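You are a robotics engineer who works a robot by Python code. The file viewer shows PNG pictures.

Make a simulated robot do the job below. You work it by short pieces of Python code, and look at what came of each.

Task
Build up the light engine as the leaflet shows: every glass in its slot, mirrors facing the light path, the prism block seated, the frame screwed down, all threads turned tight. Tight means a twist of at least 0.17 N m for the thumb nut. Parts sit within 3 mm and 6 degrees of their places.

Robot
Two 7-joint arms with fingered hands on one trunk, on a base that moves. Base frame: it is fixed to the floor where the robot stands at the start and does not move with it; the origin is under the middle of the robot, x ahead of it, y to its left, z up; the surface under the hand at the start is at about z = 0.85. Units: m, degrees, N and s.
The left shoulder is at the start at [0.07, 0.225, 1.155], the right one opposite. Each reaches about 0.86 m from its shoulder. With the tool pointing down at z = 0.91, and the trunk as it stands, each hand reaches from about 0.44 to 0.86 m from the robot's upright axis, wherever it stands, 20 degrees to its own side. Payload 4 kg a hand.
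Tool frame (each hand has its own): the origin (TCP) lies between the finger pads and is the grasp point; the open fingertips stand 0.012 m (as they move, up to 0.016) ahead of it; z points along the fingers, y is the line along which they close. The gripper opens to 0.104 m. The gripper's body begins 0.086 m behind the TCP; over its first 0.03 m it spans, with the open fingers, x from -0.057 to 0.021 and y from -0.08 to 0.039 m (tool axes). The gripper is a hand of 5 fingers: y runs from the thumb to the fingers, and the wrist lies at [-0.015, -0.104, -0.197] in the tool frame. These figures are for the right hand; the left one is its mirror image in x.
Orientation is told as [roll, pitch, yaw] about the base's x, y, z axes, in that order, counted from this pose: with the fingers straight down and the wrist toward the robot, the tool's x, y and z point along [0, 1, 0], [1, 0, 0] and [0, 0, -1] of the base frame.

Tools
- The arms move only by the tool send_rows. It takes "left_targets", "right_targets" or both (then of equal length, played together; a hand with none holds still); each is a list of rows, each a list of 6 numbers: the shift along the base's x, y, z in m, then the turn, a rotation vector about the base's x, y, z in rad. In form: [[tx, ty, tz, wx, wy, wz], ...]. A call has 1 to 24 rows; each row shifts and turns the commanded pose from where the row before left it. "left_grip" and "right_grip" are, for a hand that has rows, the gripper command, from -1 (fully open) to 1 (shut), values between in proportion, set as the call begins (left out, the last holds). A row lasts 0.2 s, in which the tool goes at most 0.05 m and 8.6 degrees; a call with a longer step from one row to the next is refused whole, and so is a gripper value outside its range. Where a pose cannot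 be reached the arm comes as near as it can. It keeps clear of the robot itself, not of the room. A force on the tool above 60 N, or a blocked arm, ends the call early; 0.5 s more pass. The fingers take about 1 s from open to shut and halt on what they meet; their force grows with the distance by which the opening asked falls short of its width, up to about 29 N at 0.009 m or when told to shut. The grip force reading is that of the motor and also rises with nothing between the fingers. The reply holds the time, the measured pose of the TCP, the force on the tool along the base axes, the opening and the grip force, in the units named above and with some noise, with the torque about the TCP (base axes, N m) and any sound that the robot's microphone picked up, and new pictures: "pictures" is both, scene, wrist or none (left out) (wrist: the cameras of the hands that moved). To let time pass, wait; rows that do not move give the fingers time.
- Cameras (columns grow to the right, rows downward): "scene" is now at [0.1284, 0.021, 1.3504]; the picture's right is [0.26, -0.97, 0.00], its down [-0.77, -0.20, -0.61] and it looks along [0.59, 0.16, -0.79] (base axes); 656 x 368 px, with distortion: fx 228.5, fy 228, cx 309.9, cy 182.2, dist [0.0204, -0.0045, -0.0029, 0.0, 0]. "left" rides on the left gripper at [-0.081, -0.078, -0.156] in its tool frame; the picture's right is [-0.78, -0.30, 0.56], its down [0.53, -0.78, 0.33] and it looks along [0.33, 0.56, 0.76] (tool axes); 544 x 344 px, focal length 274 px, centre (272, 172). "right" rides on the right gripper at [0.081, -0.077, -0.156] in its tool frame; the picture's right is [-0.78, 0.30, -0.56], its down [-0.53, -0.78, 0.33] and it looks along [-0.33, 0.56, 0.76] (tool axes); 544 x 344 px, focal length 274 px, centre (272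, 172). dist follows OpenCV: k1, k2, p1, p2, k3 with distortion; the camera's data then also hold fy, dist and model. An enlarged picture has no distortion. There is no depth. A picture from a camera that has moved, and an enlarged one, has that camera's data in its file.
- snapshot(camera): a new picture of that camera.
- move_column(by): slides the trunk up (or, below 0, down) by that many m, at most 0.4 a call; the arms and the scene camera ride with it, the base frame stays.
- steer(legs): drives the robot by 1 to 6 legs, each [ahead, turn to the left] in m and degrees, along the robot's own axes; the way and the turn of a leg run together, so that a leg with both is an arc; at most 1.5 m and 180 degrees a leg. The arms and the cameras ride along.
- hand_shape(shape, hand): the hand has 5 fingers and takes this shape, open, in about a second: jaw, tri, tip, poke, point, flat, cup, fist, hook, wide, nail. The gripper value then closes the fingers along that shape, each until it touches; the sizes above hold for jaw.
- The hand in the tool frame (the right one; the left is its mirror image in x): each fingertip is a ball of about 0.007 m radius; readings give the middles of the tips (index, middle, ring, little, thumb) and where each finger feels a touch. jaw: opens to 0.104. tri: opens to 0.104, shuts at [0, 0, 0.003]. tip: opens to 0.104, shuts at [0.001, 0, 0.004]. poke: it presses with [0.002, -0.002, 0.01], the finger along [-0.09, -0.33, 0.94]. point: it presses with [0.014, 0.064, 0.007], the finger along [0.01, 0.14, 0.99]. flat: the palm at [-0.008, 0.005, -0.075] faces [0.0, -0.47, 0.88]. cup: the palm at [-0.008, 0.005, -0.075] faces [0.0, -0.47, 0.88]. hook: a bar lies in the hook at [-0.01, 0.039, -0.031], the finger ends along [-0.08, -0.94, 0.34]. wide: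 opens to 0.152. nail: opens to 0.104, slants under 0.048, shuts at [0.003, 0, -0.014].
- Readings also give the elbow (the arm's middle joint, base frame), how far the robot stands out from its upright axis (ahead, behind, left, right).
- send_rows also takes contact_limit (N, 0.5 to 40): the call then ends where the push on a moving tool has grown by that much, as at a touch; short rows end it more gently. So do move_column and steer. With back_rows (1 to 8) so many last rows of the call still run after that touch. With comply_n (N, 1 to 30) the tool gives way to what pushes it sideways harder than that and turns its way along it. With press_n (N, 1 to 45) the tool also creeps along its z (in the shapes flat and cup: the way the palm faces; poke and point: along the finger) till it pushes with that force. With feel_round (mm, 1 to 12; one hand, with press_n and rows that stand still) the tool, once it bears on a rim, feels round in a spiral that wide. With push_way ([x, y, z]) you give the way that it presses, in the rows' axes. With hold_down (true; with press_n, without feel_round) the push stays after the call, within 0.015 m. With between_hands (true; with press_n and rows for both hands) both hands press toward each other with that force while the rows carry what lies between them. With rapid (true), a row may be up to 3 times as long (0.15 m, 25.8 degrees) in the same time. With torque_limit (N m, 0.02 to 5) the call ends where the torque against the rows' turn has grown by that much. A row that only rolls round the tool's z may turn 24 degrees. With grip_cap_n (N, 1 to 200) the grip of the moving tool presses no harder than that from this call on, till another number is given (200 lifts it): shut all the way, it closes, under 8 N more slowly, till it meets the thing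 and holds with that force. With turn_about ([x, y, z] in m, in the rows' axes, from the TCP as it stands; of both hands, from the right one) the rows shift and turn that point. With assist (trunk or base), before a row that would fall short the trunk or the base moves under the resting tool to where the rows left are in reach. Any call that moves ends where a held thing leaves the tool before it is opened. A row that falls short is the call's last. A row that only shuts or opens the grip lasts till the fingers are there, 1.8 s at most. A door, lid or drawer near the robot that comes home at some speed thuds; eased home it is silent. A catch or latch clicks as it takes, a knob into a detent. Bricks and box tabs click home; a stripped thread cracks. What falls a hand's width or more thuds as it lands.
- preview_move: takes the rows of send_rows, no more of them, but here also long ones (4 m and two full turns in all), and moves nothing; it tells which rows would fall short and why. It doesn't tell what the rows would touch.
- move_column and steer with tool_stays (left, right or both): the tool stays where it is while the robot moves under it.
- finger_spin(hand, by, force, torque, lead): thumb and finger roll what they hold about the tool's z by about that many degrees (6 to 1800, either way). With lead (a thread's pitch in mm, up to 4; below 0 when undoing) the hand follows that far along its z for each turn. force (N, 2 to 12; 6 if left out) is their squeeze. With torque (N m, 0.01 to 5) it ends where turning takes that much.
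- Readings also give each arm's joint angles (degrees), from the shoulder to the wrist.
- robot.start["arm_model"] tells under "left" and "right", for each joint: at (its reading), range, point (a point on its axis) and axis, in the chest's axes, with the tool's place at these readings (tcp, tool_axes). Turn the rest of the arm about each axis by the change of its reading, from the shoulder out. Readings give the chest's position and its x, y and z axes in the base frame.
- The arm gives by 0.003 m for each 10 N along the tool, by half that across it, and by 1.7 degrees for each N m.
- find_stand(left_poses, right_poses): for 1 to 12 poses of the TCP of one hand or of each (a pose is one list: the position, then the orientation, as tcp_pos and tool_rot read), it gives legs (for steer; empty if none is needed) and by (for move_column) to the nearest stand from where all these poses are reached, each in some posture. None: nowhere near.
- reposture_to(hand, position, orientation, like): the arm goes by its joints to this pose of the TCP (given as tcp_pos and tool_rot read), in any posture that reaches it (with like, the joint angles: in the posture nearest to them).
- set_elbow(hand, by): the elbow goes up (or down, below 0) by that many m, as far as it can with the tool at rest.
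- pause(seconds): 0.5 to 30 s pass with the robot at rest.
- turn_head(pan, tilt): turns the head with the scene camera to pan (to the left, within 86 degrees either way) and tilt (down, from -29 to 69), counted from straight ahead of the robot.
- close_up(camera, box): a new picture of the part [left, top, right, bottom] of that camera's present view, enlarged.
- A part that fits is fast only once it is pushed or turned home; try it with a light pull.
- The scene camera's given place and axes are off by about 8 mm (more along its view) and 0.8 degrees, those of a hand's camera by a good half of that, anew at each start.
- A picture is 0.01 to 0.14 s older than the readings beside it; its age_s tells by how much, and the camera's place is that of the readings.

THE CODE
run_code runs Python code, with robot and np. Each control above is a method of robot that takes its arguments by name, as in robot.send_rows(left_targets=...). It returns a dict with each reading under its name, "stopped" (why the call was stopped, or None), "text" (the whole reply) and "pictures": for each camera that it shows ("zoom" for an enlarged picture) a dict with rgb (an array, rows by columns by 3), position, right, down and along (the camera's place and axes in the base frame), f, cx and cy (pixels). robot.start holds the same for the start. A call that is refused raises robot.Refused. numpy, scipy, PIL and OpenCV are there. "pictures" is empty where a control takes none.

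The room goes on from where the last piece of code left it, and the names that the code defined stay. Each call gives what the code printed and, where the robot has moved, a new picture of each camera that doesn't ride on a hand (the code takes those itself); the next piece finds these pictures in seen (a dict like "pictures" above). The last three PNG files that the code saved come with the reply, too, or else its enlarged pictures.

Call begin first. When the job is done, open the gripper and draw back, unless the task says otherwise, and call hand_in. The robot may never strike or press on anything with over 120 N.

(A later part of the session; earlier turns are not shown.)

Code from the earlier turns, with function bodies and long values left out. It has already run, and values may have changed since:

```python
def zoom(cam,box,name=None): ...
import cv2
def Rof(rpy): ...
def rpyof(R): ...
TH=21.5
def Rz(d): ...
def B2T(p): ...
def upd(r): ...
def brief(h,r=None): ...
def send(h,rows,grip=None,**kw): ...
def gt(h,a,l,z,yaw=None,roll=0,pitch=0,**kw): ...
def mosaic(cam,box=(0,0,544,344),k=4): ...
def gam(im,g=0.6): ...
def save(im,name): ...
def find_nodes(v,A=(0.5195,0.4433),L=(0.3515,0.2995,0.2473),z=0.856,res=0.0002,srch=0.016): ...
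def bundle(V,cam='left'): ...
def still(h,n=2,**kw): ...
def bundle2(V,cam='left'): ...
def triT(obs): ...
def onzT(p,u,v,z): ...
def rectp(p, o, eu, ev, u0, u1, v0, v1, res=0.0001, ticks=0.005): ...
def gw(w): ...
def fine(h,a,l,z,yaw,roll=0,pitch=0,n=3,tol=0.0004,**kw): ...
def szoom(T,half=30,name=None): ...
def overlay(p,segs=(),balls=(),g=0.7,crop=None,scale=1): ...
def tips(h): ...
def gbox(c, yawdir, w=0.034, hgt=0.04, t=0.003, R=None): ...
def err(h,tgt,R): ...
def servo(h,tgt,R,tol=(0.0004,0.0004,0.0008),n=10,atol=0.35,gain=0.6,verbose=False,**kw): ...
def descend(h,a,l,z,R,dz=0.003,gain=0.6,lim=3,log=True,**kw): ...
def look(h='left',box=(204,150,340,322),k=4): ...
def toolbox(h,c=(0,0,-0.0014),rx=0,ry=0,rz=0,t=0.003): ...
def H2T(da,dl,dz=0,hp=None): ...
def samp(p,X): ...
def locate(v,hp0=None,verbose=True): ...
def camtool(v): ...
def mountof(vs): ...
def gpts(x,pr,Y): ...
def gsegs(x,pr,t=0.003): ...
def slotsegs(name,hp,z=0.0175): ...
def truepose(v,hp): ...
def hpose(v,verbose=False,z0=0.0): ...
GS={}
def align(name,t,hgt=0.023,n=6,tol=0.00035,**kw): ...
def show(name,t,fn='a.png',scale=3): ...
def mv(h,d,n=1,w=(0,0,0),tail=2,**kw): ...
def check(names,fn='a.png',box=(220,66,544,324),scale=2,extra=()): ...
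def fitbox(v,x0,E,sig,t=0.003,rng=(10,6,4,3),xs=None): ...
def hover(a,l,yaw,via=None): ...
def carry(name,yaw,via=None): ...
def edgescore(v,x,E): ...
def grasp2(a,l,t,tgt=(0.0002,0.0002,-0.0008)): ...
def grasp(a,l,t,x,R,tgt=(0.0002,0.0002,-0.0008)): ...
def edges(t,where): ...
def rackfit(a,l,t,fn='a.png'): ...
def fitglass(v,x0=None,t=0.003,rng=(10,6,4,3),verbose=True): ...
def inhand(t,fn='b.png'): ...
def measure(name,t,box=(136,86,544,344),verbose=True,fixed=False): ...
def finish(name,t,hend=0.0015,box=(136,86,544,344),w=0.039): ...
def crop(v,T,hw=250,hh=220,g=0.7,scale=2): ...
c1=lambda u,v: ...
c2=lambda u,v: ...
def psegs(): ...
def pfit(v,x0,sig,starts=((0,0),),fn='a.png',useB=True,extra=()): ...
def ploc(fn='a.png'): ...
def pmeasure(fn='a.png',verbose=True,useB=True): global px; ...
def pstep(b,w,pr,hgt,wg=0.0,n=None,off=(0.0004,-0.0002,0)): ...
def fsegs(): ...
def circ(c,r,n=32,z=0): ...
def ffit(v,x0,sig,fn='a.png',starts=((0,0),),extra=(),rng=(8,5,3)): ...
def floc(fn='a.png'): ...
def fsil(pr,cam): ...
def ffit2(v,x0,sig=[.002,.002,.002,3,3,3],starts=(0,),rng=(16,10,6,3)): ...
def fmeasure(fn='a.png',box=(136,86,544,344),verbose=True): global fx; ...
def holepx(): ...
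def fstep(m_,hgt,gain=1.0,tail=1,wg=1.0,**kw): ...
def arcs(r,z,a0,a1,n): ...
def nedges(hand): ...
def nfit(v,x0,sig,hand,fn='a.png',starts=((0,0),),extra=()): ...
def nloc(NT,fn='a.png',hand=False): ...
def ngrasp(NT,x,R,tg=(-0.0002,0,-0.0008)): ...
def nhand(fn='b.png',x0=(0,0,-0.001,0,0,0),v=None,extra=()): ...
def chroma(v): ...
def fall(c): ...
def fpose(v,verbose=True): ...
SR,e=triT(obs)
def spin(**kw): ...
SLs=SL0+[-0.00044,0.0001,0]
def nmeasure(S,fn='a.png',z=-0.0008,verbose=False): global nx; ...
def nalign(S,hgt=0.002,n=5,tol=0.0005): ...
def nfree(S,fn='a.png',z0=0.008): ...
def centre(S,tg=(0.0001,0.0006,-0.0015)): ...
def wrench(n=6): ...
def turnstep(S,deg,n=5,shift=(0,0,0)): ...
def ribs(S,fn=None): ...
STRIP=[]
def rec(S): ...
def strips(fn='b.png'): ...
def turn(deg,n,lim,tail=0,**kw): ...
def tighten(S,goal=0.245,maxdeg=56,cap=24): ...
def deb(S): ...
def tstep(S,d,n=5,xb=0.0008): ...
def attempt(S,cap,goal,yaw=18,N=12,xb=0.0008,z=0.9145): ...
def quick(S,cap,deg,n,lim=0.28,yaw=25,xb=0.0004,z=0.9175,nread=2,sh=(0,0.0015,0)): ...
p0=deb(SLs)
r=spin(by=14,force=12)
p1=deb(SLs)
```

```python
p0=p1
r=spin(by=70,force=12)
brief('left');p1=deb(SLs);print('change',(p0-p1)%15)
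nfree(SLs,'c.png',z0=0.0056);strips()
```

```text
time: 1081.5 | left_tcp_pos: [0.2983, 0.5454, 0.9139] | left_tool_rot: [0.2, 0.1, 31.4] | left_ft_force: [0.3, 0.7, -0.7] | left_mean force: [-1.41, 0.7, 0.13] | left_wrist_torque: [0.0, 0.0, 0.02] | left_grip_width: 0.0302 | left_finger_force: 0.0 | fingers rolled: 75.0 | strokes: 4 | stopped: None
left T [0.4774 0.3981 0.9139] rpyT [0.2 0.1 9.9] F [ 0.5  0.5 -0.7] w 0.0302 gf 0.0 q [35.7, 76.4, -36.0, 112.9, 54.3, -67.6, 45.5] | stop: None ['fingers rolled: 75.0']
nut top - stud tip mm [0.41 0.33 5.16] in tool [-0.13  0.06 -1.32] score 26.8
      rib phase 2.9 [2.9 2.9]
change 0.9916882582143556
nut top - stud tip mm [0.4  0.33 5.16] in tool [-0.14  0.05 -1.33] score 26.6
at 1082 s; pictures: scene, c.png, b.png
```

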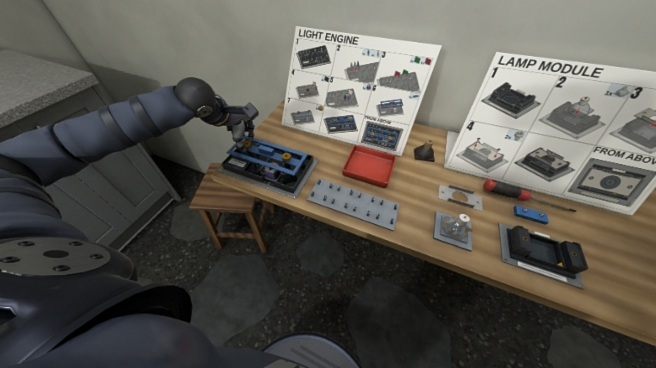

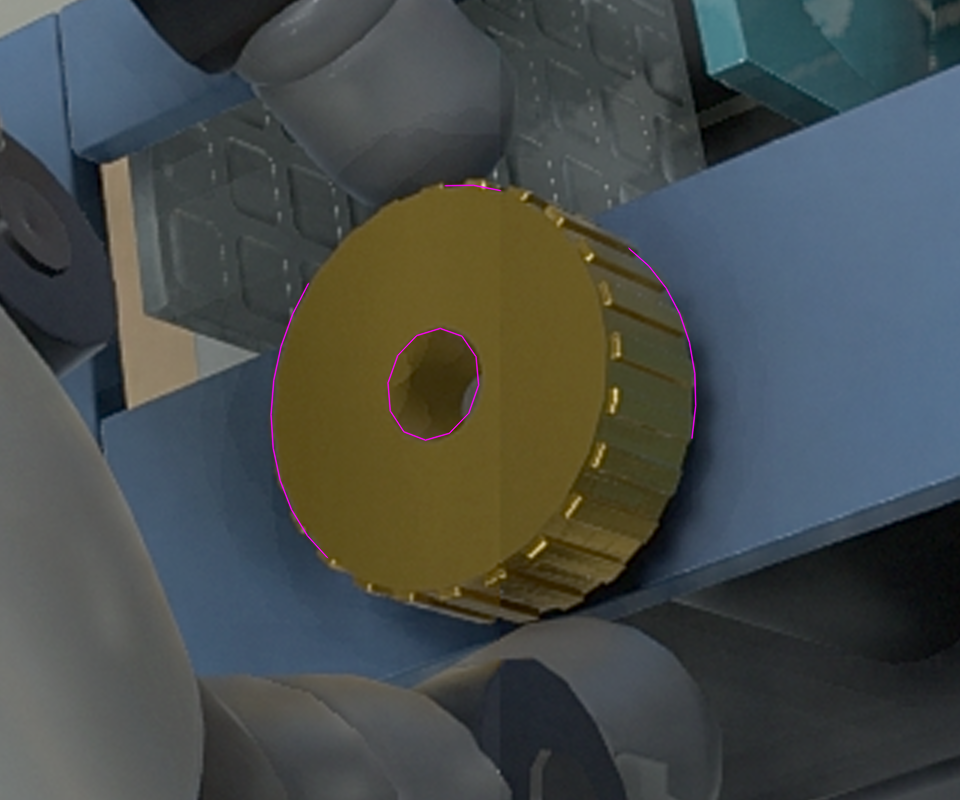

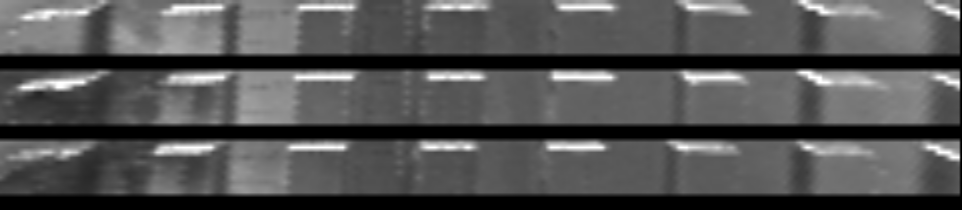

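```python
r=still('left',3,grip=gw(0.034))
mv('left',(0,0,0.06),6,contact_limit=4)
r=upd(robot.hand_shape(shape='tri',hand='left'))
r=still('left',4,grip=gw(0.036))
gt('left',0.4742,0.3980,0.926,15,contact_limit=3);brief('left')
def attempt(S,cap,goal,yaw=15,N=12,xb=0.0005,z=0.918,zt=-0.0012,n=4):
    r=still('left',3,grip=gw(0.036))
    gt('left',S[0]+0.001,S[1]+0.0005,z,yaw,contact_limit=3);brief('left')
    print(centre(S,tg=(xb*0.6,0.0006,zt)))
    print('zero',wrench(8))
    STRIP.clear();deb(S)
    r=still('left',1,grip=1,grip_cap_n=cap);r=still('left',2);brief('left')
    GS['F']=wrench(2)[0];print(GS['F']);deb(S);Tz=0
    for i in range(N):
        Tz,bad=tstep(S,5 if Tz<0.13 else 3.5,n=n,xb=xb)
        if bad or Tz>goal:break
    if not bad: print('hold',wrench(6))
    r=still('left',3,grip=gw(0.036));brief('left');deb(S)
    strips()
attempt(SLs,17,0.235)
```

```text
mv [ 0.  0. 60.] -> T [0.4743 0.4005 0.9737] F [ 0.1 -0.2 -0.2] w 0.0344 gf 0.1  
left T [0.4753 0.3974 0.9267] rpyT [ 0.2  0.2 14.9] F [0.4 0.7 0.6] w 0.0347 gf 0.0 q [37.3, 74.9, -35.0, 114.1, 52.3, -73.6, 50.6] | stop: None []
left T [0.4736 0.3971 0.9177] rpyT [-0.3  0.1 14.9] F [ 0.5 -0.3  0.2] w 0.0347 gf 0.1 q [35.8, 75.4, -35.2, 114.2, 51.9, -71.5, 51.4] | stop: None []
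nut top - stud tip mm [0.34 0.38 4.97] in tool [1.7  2.64 2.99] score 28.6
 mv [ 1.3  1.5 -3.3] -> T [0.4743 0.3978 0.914 ] F [ 0.3  0.2 -0.4] w 0.0347 gf 0.0  
nut top - stud tip mm [-0.09  0.62  5.7 ] in tool [-0.24  0.97 -1.97] score 28.6
 mv [ 0.4 -0.3  0.6] -> T [0.4753 0.3964 0.9144] F [-0.1  0.1  0.2] w 0.0347 gf 0.0  
nut top - stud tip mm [-0.16  0.66  5.71] in tool [ 0.55 -0.5  -1.86] score 28.5
 mv [-0.9 -0.   0.5] -> T [0.4736 0.3985 0.914 ] F [ 0.3 -0.  -0.5] w 0.0347 gf 0.1  
nut top - stud tip mm [-0.09  0.63  5.67] in tool [-0.78  1.3  -0.82] score 28.9
 mv [ 0.8 -0.7 -0.3] -> T [0.4742 0.3969 0.9144] F [-0.3 -0.2  0. ] w 0.0347 gf 0.0  
nut top - stud tip mm [0.29 0.41 5.16] in tool [ 1.22  1.48 -0.11] score 29.0
 mv [ 0.5  0.9 -0.9] -> T [0.4758 0.399  0.9123] F [ 0.2 -0.3  0. ] w 0.0347 gf 0.0  
False
zero (array([-0.1272, -0.0842, -0.1625]), array([-0.0045,  0.0125,  0.0025]), np.float64(0.016393596310755))
nut top - stud tip mm [-0.14  0.65  5.74] in tool [-0.54 -0.41 -2.85] score 28.7
      rib phase 2.7 [2.7 2.5 2.8]
left T [0.476  0.3985 0.913 ] rpyT [-0.3 -0.1 15.1] F [ 1.2 -0.8 -0.4] w 0.0175 gf 17.1 q [35.5, 75.0, -35.4, 113.7, 51.1, -71.1, 51.6] | stop: None ['left_touch: [[-0.0061, 0.0083, 0.0041], [0.0127, 0.014, 0.0115], -, -, [0.0007, -0.0142, 0.003]]']
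[ 0.9163 -1.2208  0.    ]
nut top - stud tip mm [-0.11  0.63  5.67] in tool [ 0.59 -1.03 -2.69] score 28.8
      rib phase 2.6 [2.9 2.4 2.5]
>>> yaw 10.1 F [-0.7 -2.4 -0.2] Tz -0.020 first -0.01 gf 17.1 w 0.0172 tips x [-0.0085, 0.0086, -0.0002]  
nut top - stud tip mm [0.3  0.4  5.35] in tool [ 1.93 -0.07 -1.87] score 28.7
      rib phase 2.8 [2.8 2.9]
>>> yaw 5.3 F [-0.5 -5.3 -0.1] Tz 0.035 first 0.01 gf 16.5 w 0.0168 tips x [-0.009, 0.008, -0.0006]  
nut top - stud tip mm [0.03 0.62 5.63] in tool [ 0.72 -0.4  -3.2 ] score 29.4
      rib phase 2.5 [2.8 2.2]
>>> yaw 0.3 F [-0.1 -2.6 -0.1] Tz 0.035 first 0.06 gf 16.9 w 0.0162 tips x [-0.009, 0.0081, 0.0015]  
nut top - stud tip mm [0.19 0.51 5.56] in tool [-0.14 -0.27 -2.36] score 28.9
      rib phase 1.2 [12.6  2.5  2.3]
>>> yaw -4.9 F [-0.3 -1.8 -0.3] Tz -0.015 first 0.0 gf 12.1 w 0.0171 tips x [-0.0093, 0.0095, -0.0004]  
nut top - stud tip mm [0.49 0.18 5.44] in tool [-0.42  0.45 -1.57] score 29.0
      rib phase 3.2 [3.2 3.2]
>>> yaw -9.8 F [-0.8 -0.9  0.5] Tz 0.072 first 0.05 gf 17.3 w 0.0162 tips x [-0.0093, 0.0095, -0.0014]  
nut top - stud tip mm [0.03 0.8  5.76] in tool [-1.29  0.03 -2.83] score 29.5
      rib phase 2.3 [2.1 2.6 2.2]
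>>> yaw -14.4 F [ 1.8  2.7 -0.1] Tz 0.240 first 0.2 gf 17.6 w 0.0165 tips x [-0.0089, 0.0095, 0.0006]  
nut top - stud tip mm [0.14 0.68 5.72] in tool [-1.56 -0.11 -2.76] score 29.5
      rib phase 2.0 [1.4 2.4 2.2]
hold (array([2.497 , 3.6559, 0.    ]), array([-0.0077, -0.074 ,  0.1167]), np.float64(0.10780641085864155))
left T [0.4748 0.3985 0.9148] rpyT [  0.   -0.6 -14.8] F [0.2 0.1 0.5] w 0.0355 gf 0.2 q [33.4, 79.8, -34.4, 106.6, 75.3, -54.8, 10.4] | stop: None []
nut top - stud tip mm [0.11 0.73 5.63] in tool [-2.3  -0.28 -2.05] score 29.7
      rib phase 2.5 [1.7 3.2 2.5]
at 1120 s; pictures: scene, b.png
```

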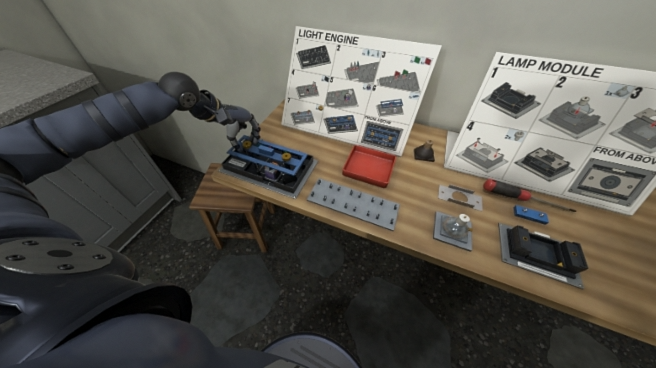

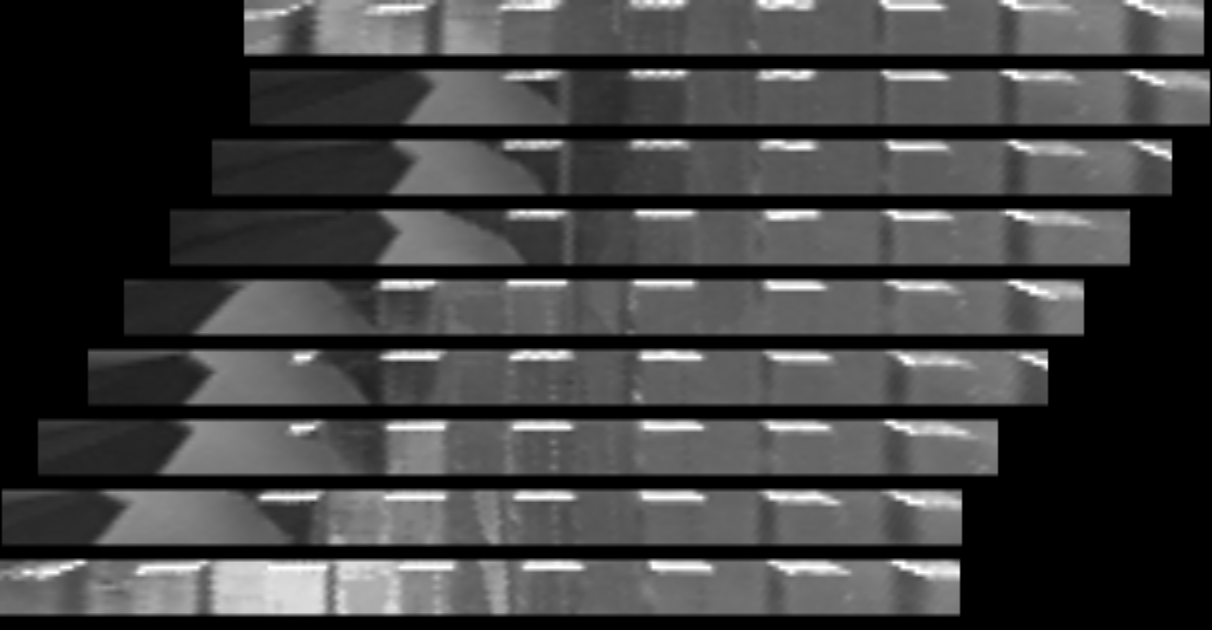

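```python
mv('left',(0,0,0.05),6,contact_limit=4)
gt('left',0.4740,0.2698,0.965,12)
gt('left',0.4740,0.2698,0.926,12,contact_limit=3);brief('left')
attempt(SR,16,0.21,yaw=12,N=9,n=5)
```

```text
mv [ 0.  0. 50.] -> T [0.4731 0.398  0.9649] F [-0.2  0.2  0.3] w 0.0355 gf 0.1  
left T [0.4738 0.2684 0.926 ] rpyT [-0.1  0.3 11.8] F [ 0.1 -0.1  0.5] w 0.0355 gf 0.1 q [45.6, 56.5, -41.7, 121.6, 41.7, -91.5, 59.3] | stop: None []
left T [0.475  0.2711 0.9174] rpyT [ 0.2 -0.1 11.8] F [ 0.4  0.6 -0.2] w 0.0355 gf 0.1 q [44.5, 56.7, -42.0, 121.5, 40.4, -90.2, 59.5] | stop: None []
nut top - stud tip mm [0.14 0.5  5.81] in tool [-0.21 -0.73  2.11] score 29.7
 mv [-1.  -0.6 -2.6] -> T [0.474  0.2709 0.9164] F [-0.  -0.2  0.5] w 0.0355 gf 0.1  
nut top - stud tip mm [0.14 0.5  5.83] in tool [ 0.35  0.87 -0.56] score 29.7
True
zero (array([0.2037, 0.1078, 0.125 ]), array([-0.0123,  0.0062,  0.0075]), np.float64(0.013919410907075054))
nut top - stud tip mm [0.14 0.5  5.84] in tool [ 0.32  0.89 -0.61] score 29.8
      rib phase 5.6 [6.9 6.5 0.8]
left T [0.4733 0.2684 0.9154] rpyT [ 0.2 -0.1 11.8] F [-0.6 -1.7 -0.4] w 0.0176 gf 10.9 q [44.0, 56.7, -42.2, 121.7, 39.9, -89.9, 59.8] | stop: None ['left_touch: [[-0.0048, 0.0104, 0.0037], [0.0072, 0.0119, 0.0029], -, -, [0.0019, -0.0134, 0.0035]]']
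[ 0.0381 -1.9496  0.05  ]
nut top - stud tip mm [0.13 0.51 5.84] in tool [ 1.04  0.9  -0.9 ] score 29.7
      rib phase 6.7 [7.  6.3]
>>> yaw 7.0 F [-0.7 -2.4 -0. ] Tz 0.028 first 0.03 gf 16.0 w 0.0171 tips x [-0.0086, 0.0095, 0.0004]  
nut top - stud tip mm [0.18 0.49 5.85] in tool [ 0.71  1.39 -0.64] score 29.4
      rib phase 7.3 [7.5 7.3 7.1]
>>> yaw 2.1 F [-0.4 -1.1 -0.2] Tz 0.054 first 0.0 gf 16.0 w 0.0166 tips x [-0.0086, 0.009, 0.0012]  
nut top - stud tip mm [0.27 0.43 5.85] in tool [-0.03  1.18 -0.83] score 29.4
      rib phase 7.4 [7.5 7.3]
>>> yaw -2.8 F [-0.4  1.   0.1] Tz 0.102 first 0.07 gf 15.8 w 0.0163 tips x [-0.0086, 0.0098, 0.0012]  
nut top - stud tip mm [0.63 0.04 5.17] in tool [ 0.1   1.4  -0.34] score 29.5
      rib phase 7.4 [7.4 7.3]
>>> yaw -7.7 F [2.2 1.8 0.3] Tz 0.122 first 0.09 gf 16.4 w 0.0154 tips x [-0.0083, 0.0085, 0.0001]  
nut top - stud tip mm [ 0.62 -0.02  5.33] in tool [-0.06  1.48 -0.32] score 29.1
      rib phase 6.9 [7.  6.8 6.8]
>>> yaw -12.7 F [2.  2.5 0.6] Tz 0.214 first 0.19 gf 16.0 w 0.016 tips x [-0.0091, 0.0085, 0.0011]  
nut top - stud tip mm [ 0.63 -0.12  5.54] in tool [ 0.09  1.15 -0.67] score 29.4
      rib phase 5.9 [6.  5.8 6.1]
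hold (array([1.6737, 2.4755, 1.05  ]), array([ 0.0053, -0.0093,  0.24  ]), np.float64(0.01))
left T [0.4727 0.2692 0.9166] rpyT [  0.3  -0.2 -13. ] F [-0.6  0.3  0.3] w 0.0359 gf 0.2 q [42.9, 63.8, -41.2, 118.7, 55.1, -71.6, 33.8] | stop: None []
nut top - stud tip mm [ 0.66 -0.17  5.53] in tool [ 0.67  1.03 -0.87] score 29.8
      rib phase 6.5 [6.7 6.3]
at 1150 s; pictures: scene, b.png
```

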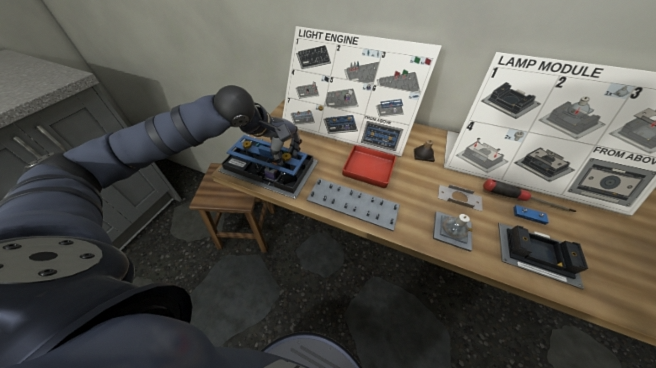

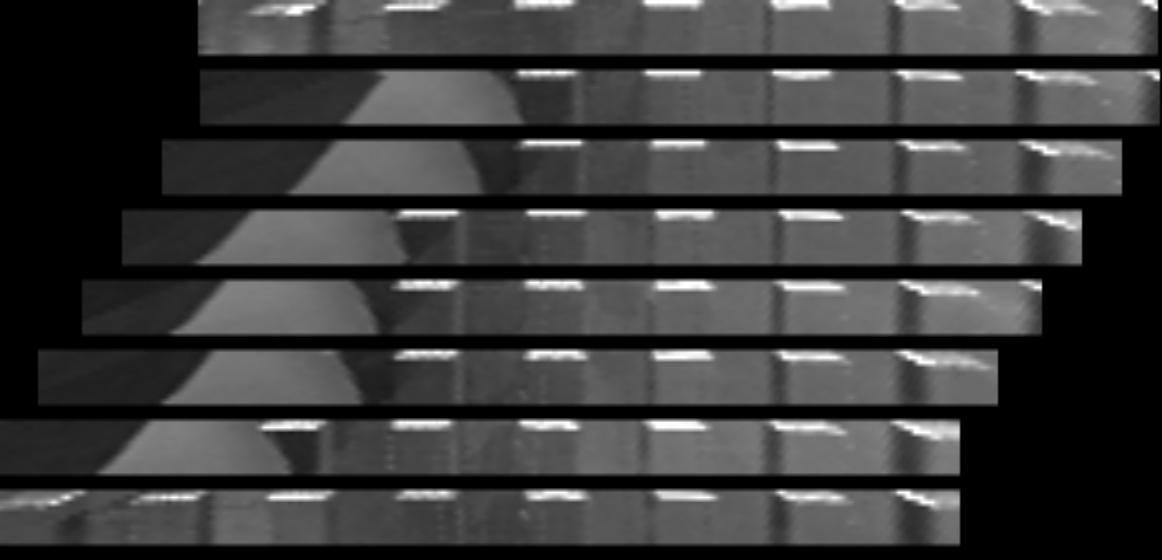

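```python
mv('left',(0,0,0.06),6,contact_limit=4)
r=upd(robot.hand_shape(shape='jaw',hand='left'))
r=still('left',3,grip=-1,grip_cap_n=200)
gt('left',0.47,0.40,1.00,5);brief('left')
v=mosaic('left',(136,86,544,344));save(gam(v['rgb'],0.65),'a.png')
gt('left',0.40,0.46,1.07,5);brief('left')
z=zoom('scene',[212,125,332,205]);save(cv2.resize(gam(z['rgb'],0.7),None,fx=2,fy=2,interpolation=cv2.INTER_CUBIC),'b.png')
z=zoom('scene',[270,20,450,160]);save(cv2.resize(z['rgb'],None,fx=2.5,fy=2.5,interpolation=cv2.INTER_CUBIC),'c.png')
```

```text
mv [ 0.  0. 60.] -> T [0.4735 0.2686 0.9748] F [-0.1  0.   0.1] w 0.0356 gf 0.1  
left T [0.4689 0.4005 1.002 ] rpyT [0.1 0.3 4.8] F [ 0.   0.  -0.1] w 0.0987 gf 0.1 q [46.1, 77.9, -31.7, 112.7, 66.7, -76.9, 35.2] | stop: None []
left T [0.3992 0.4603 1.07  ] rpyT [-0.  -0.2  5.2] F [ 0.3 -0.3  0.1] w 0.0987 gf 0.0 q [47.2, 101.6, -31.8, 114.7, 88.1, -67.2, 26.7] | stop: None []
at 1158 s; pictures: scene, a.png, b.png, c.png
```

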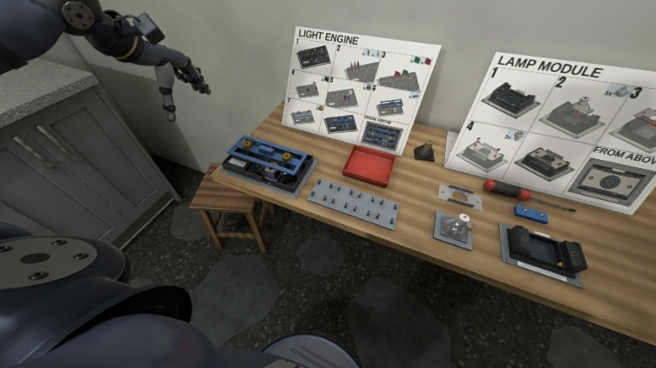

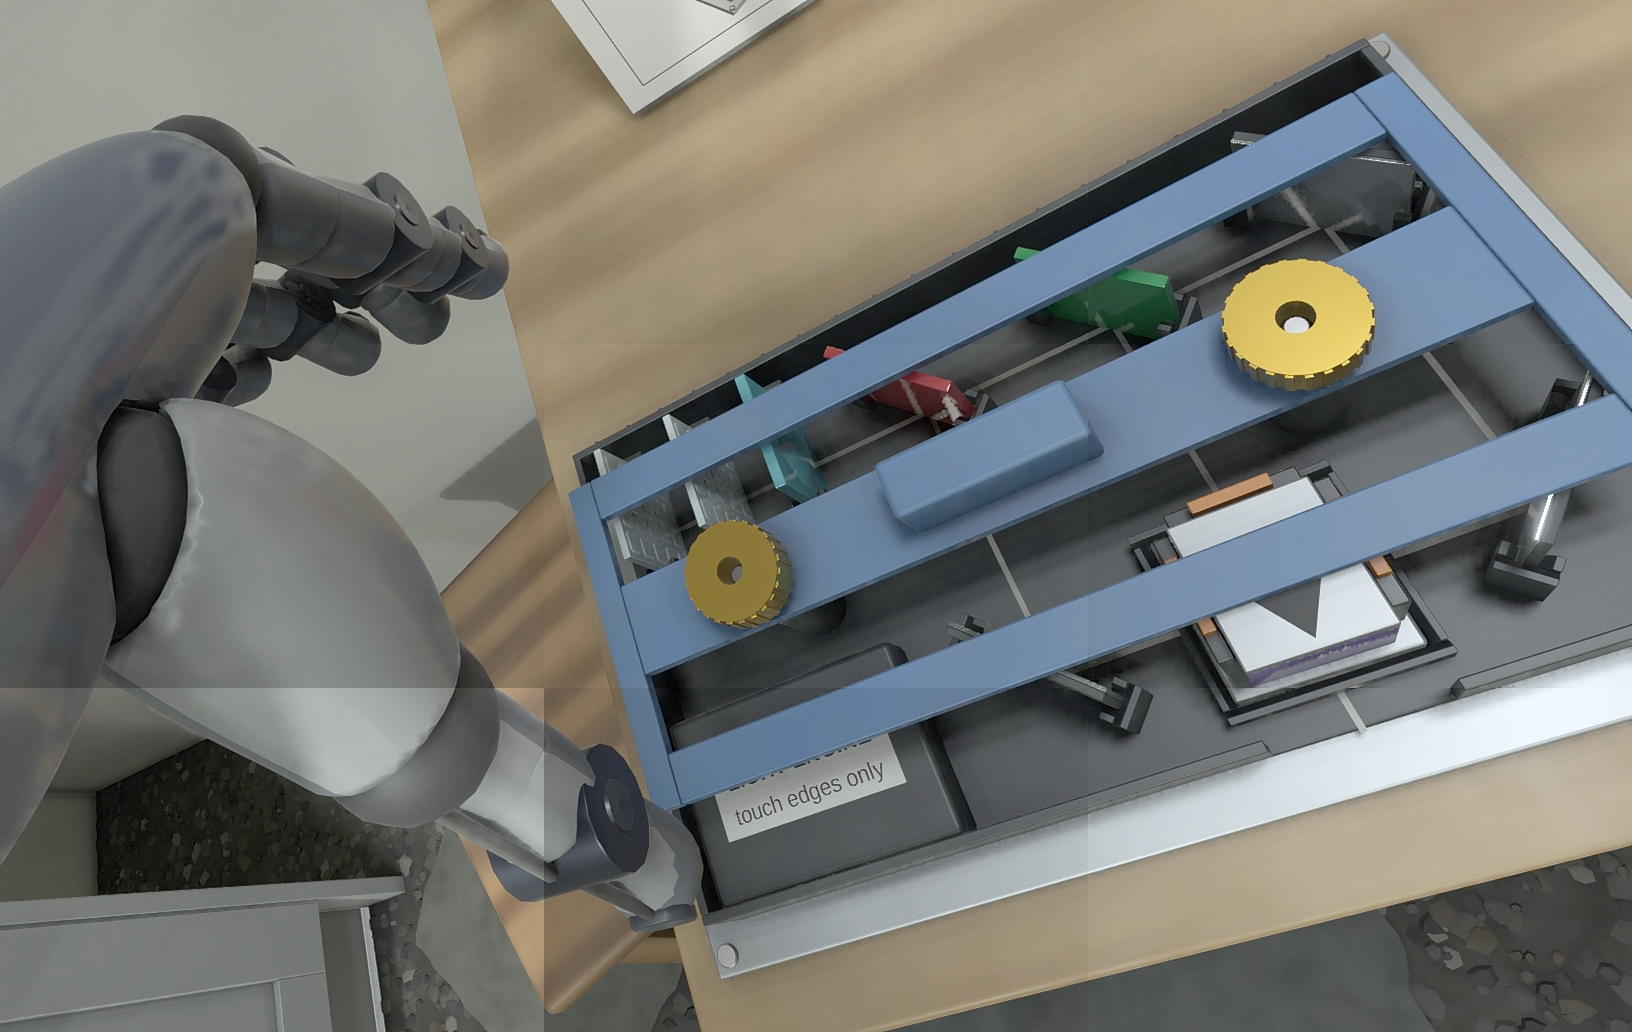

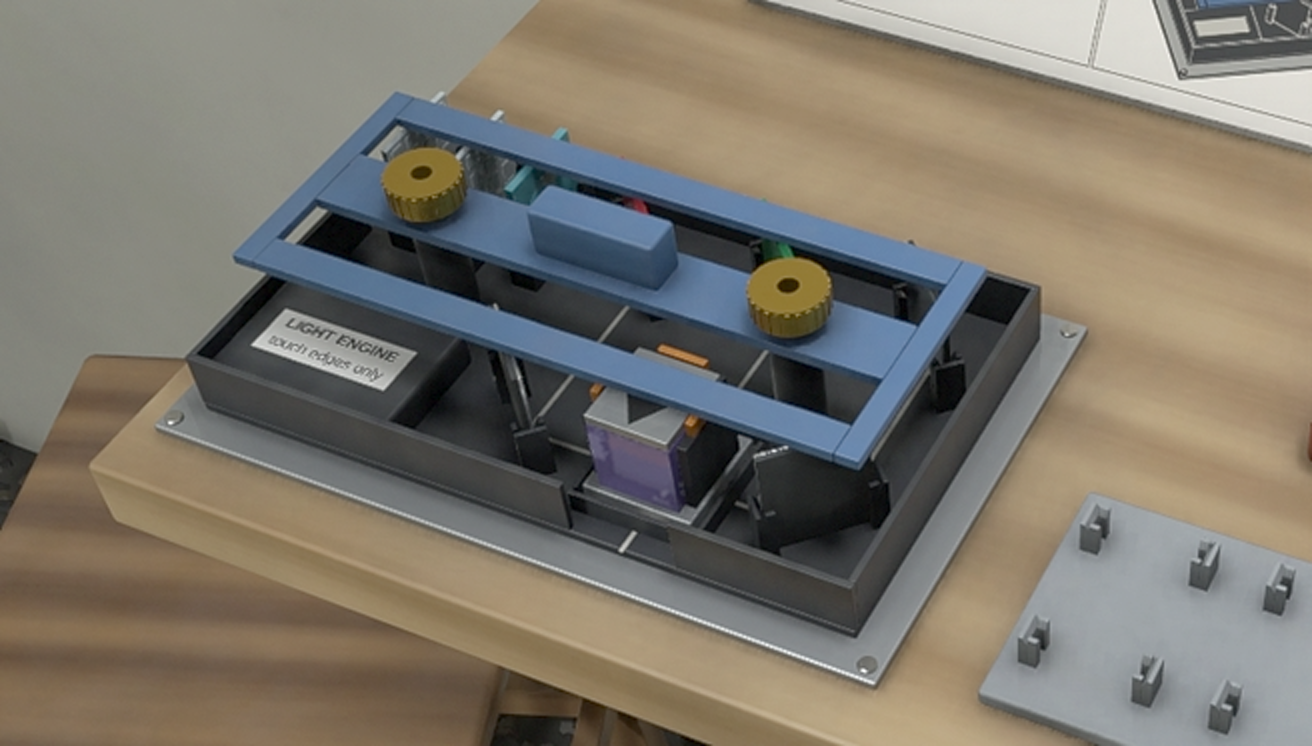

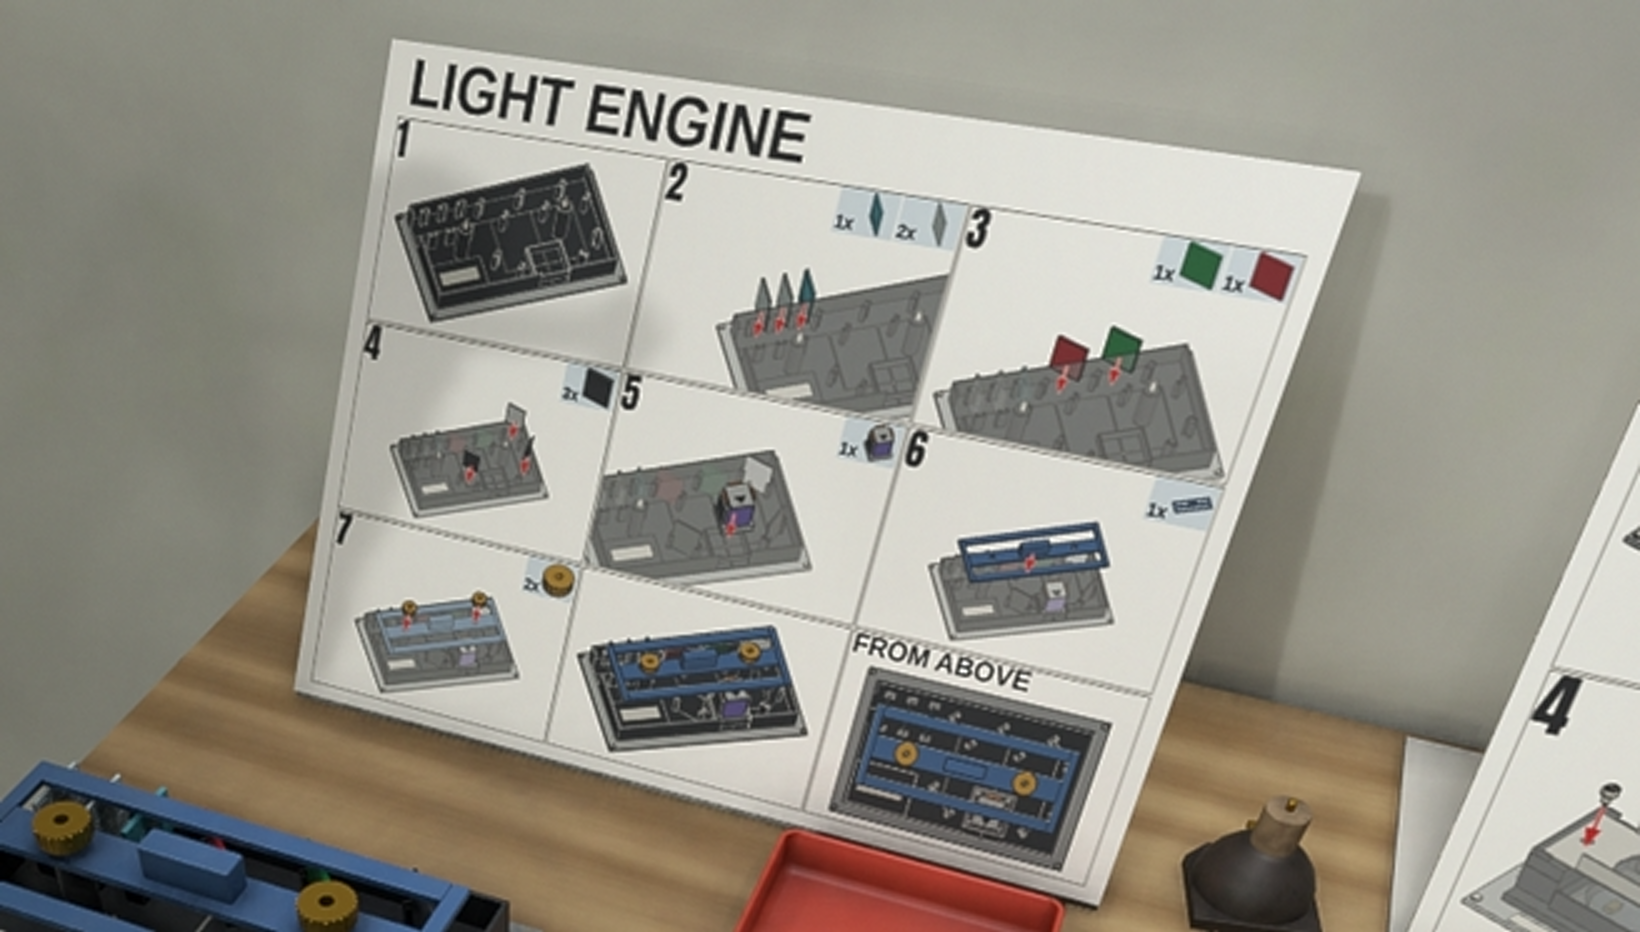

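Request:
hand_in()

```text
Handed in.
```

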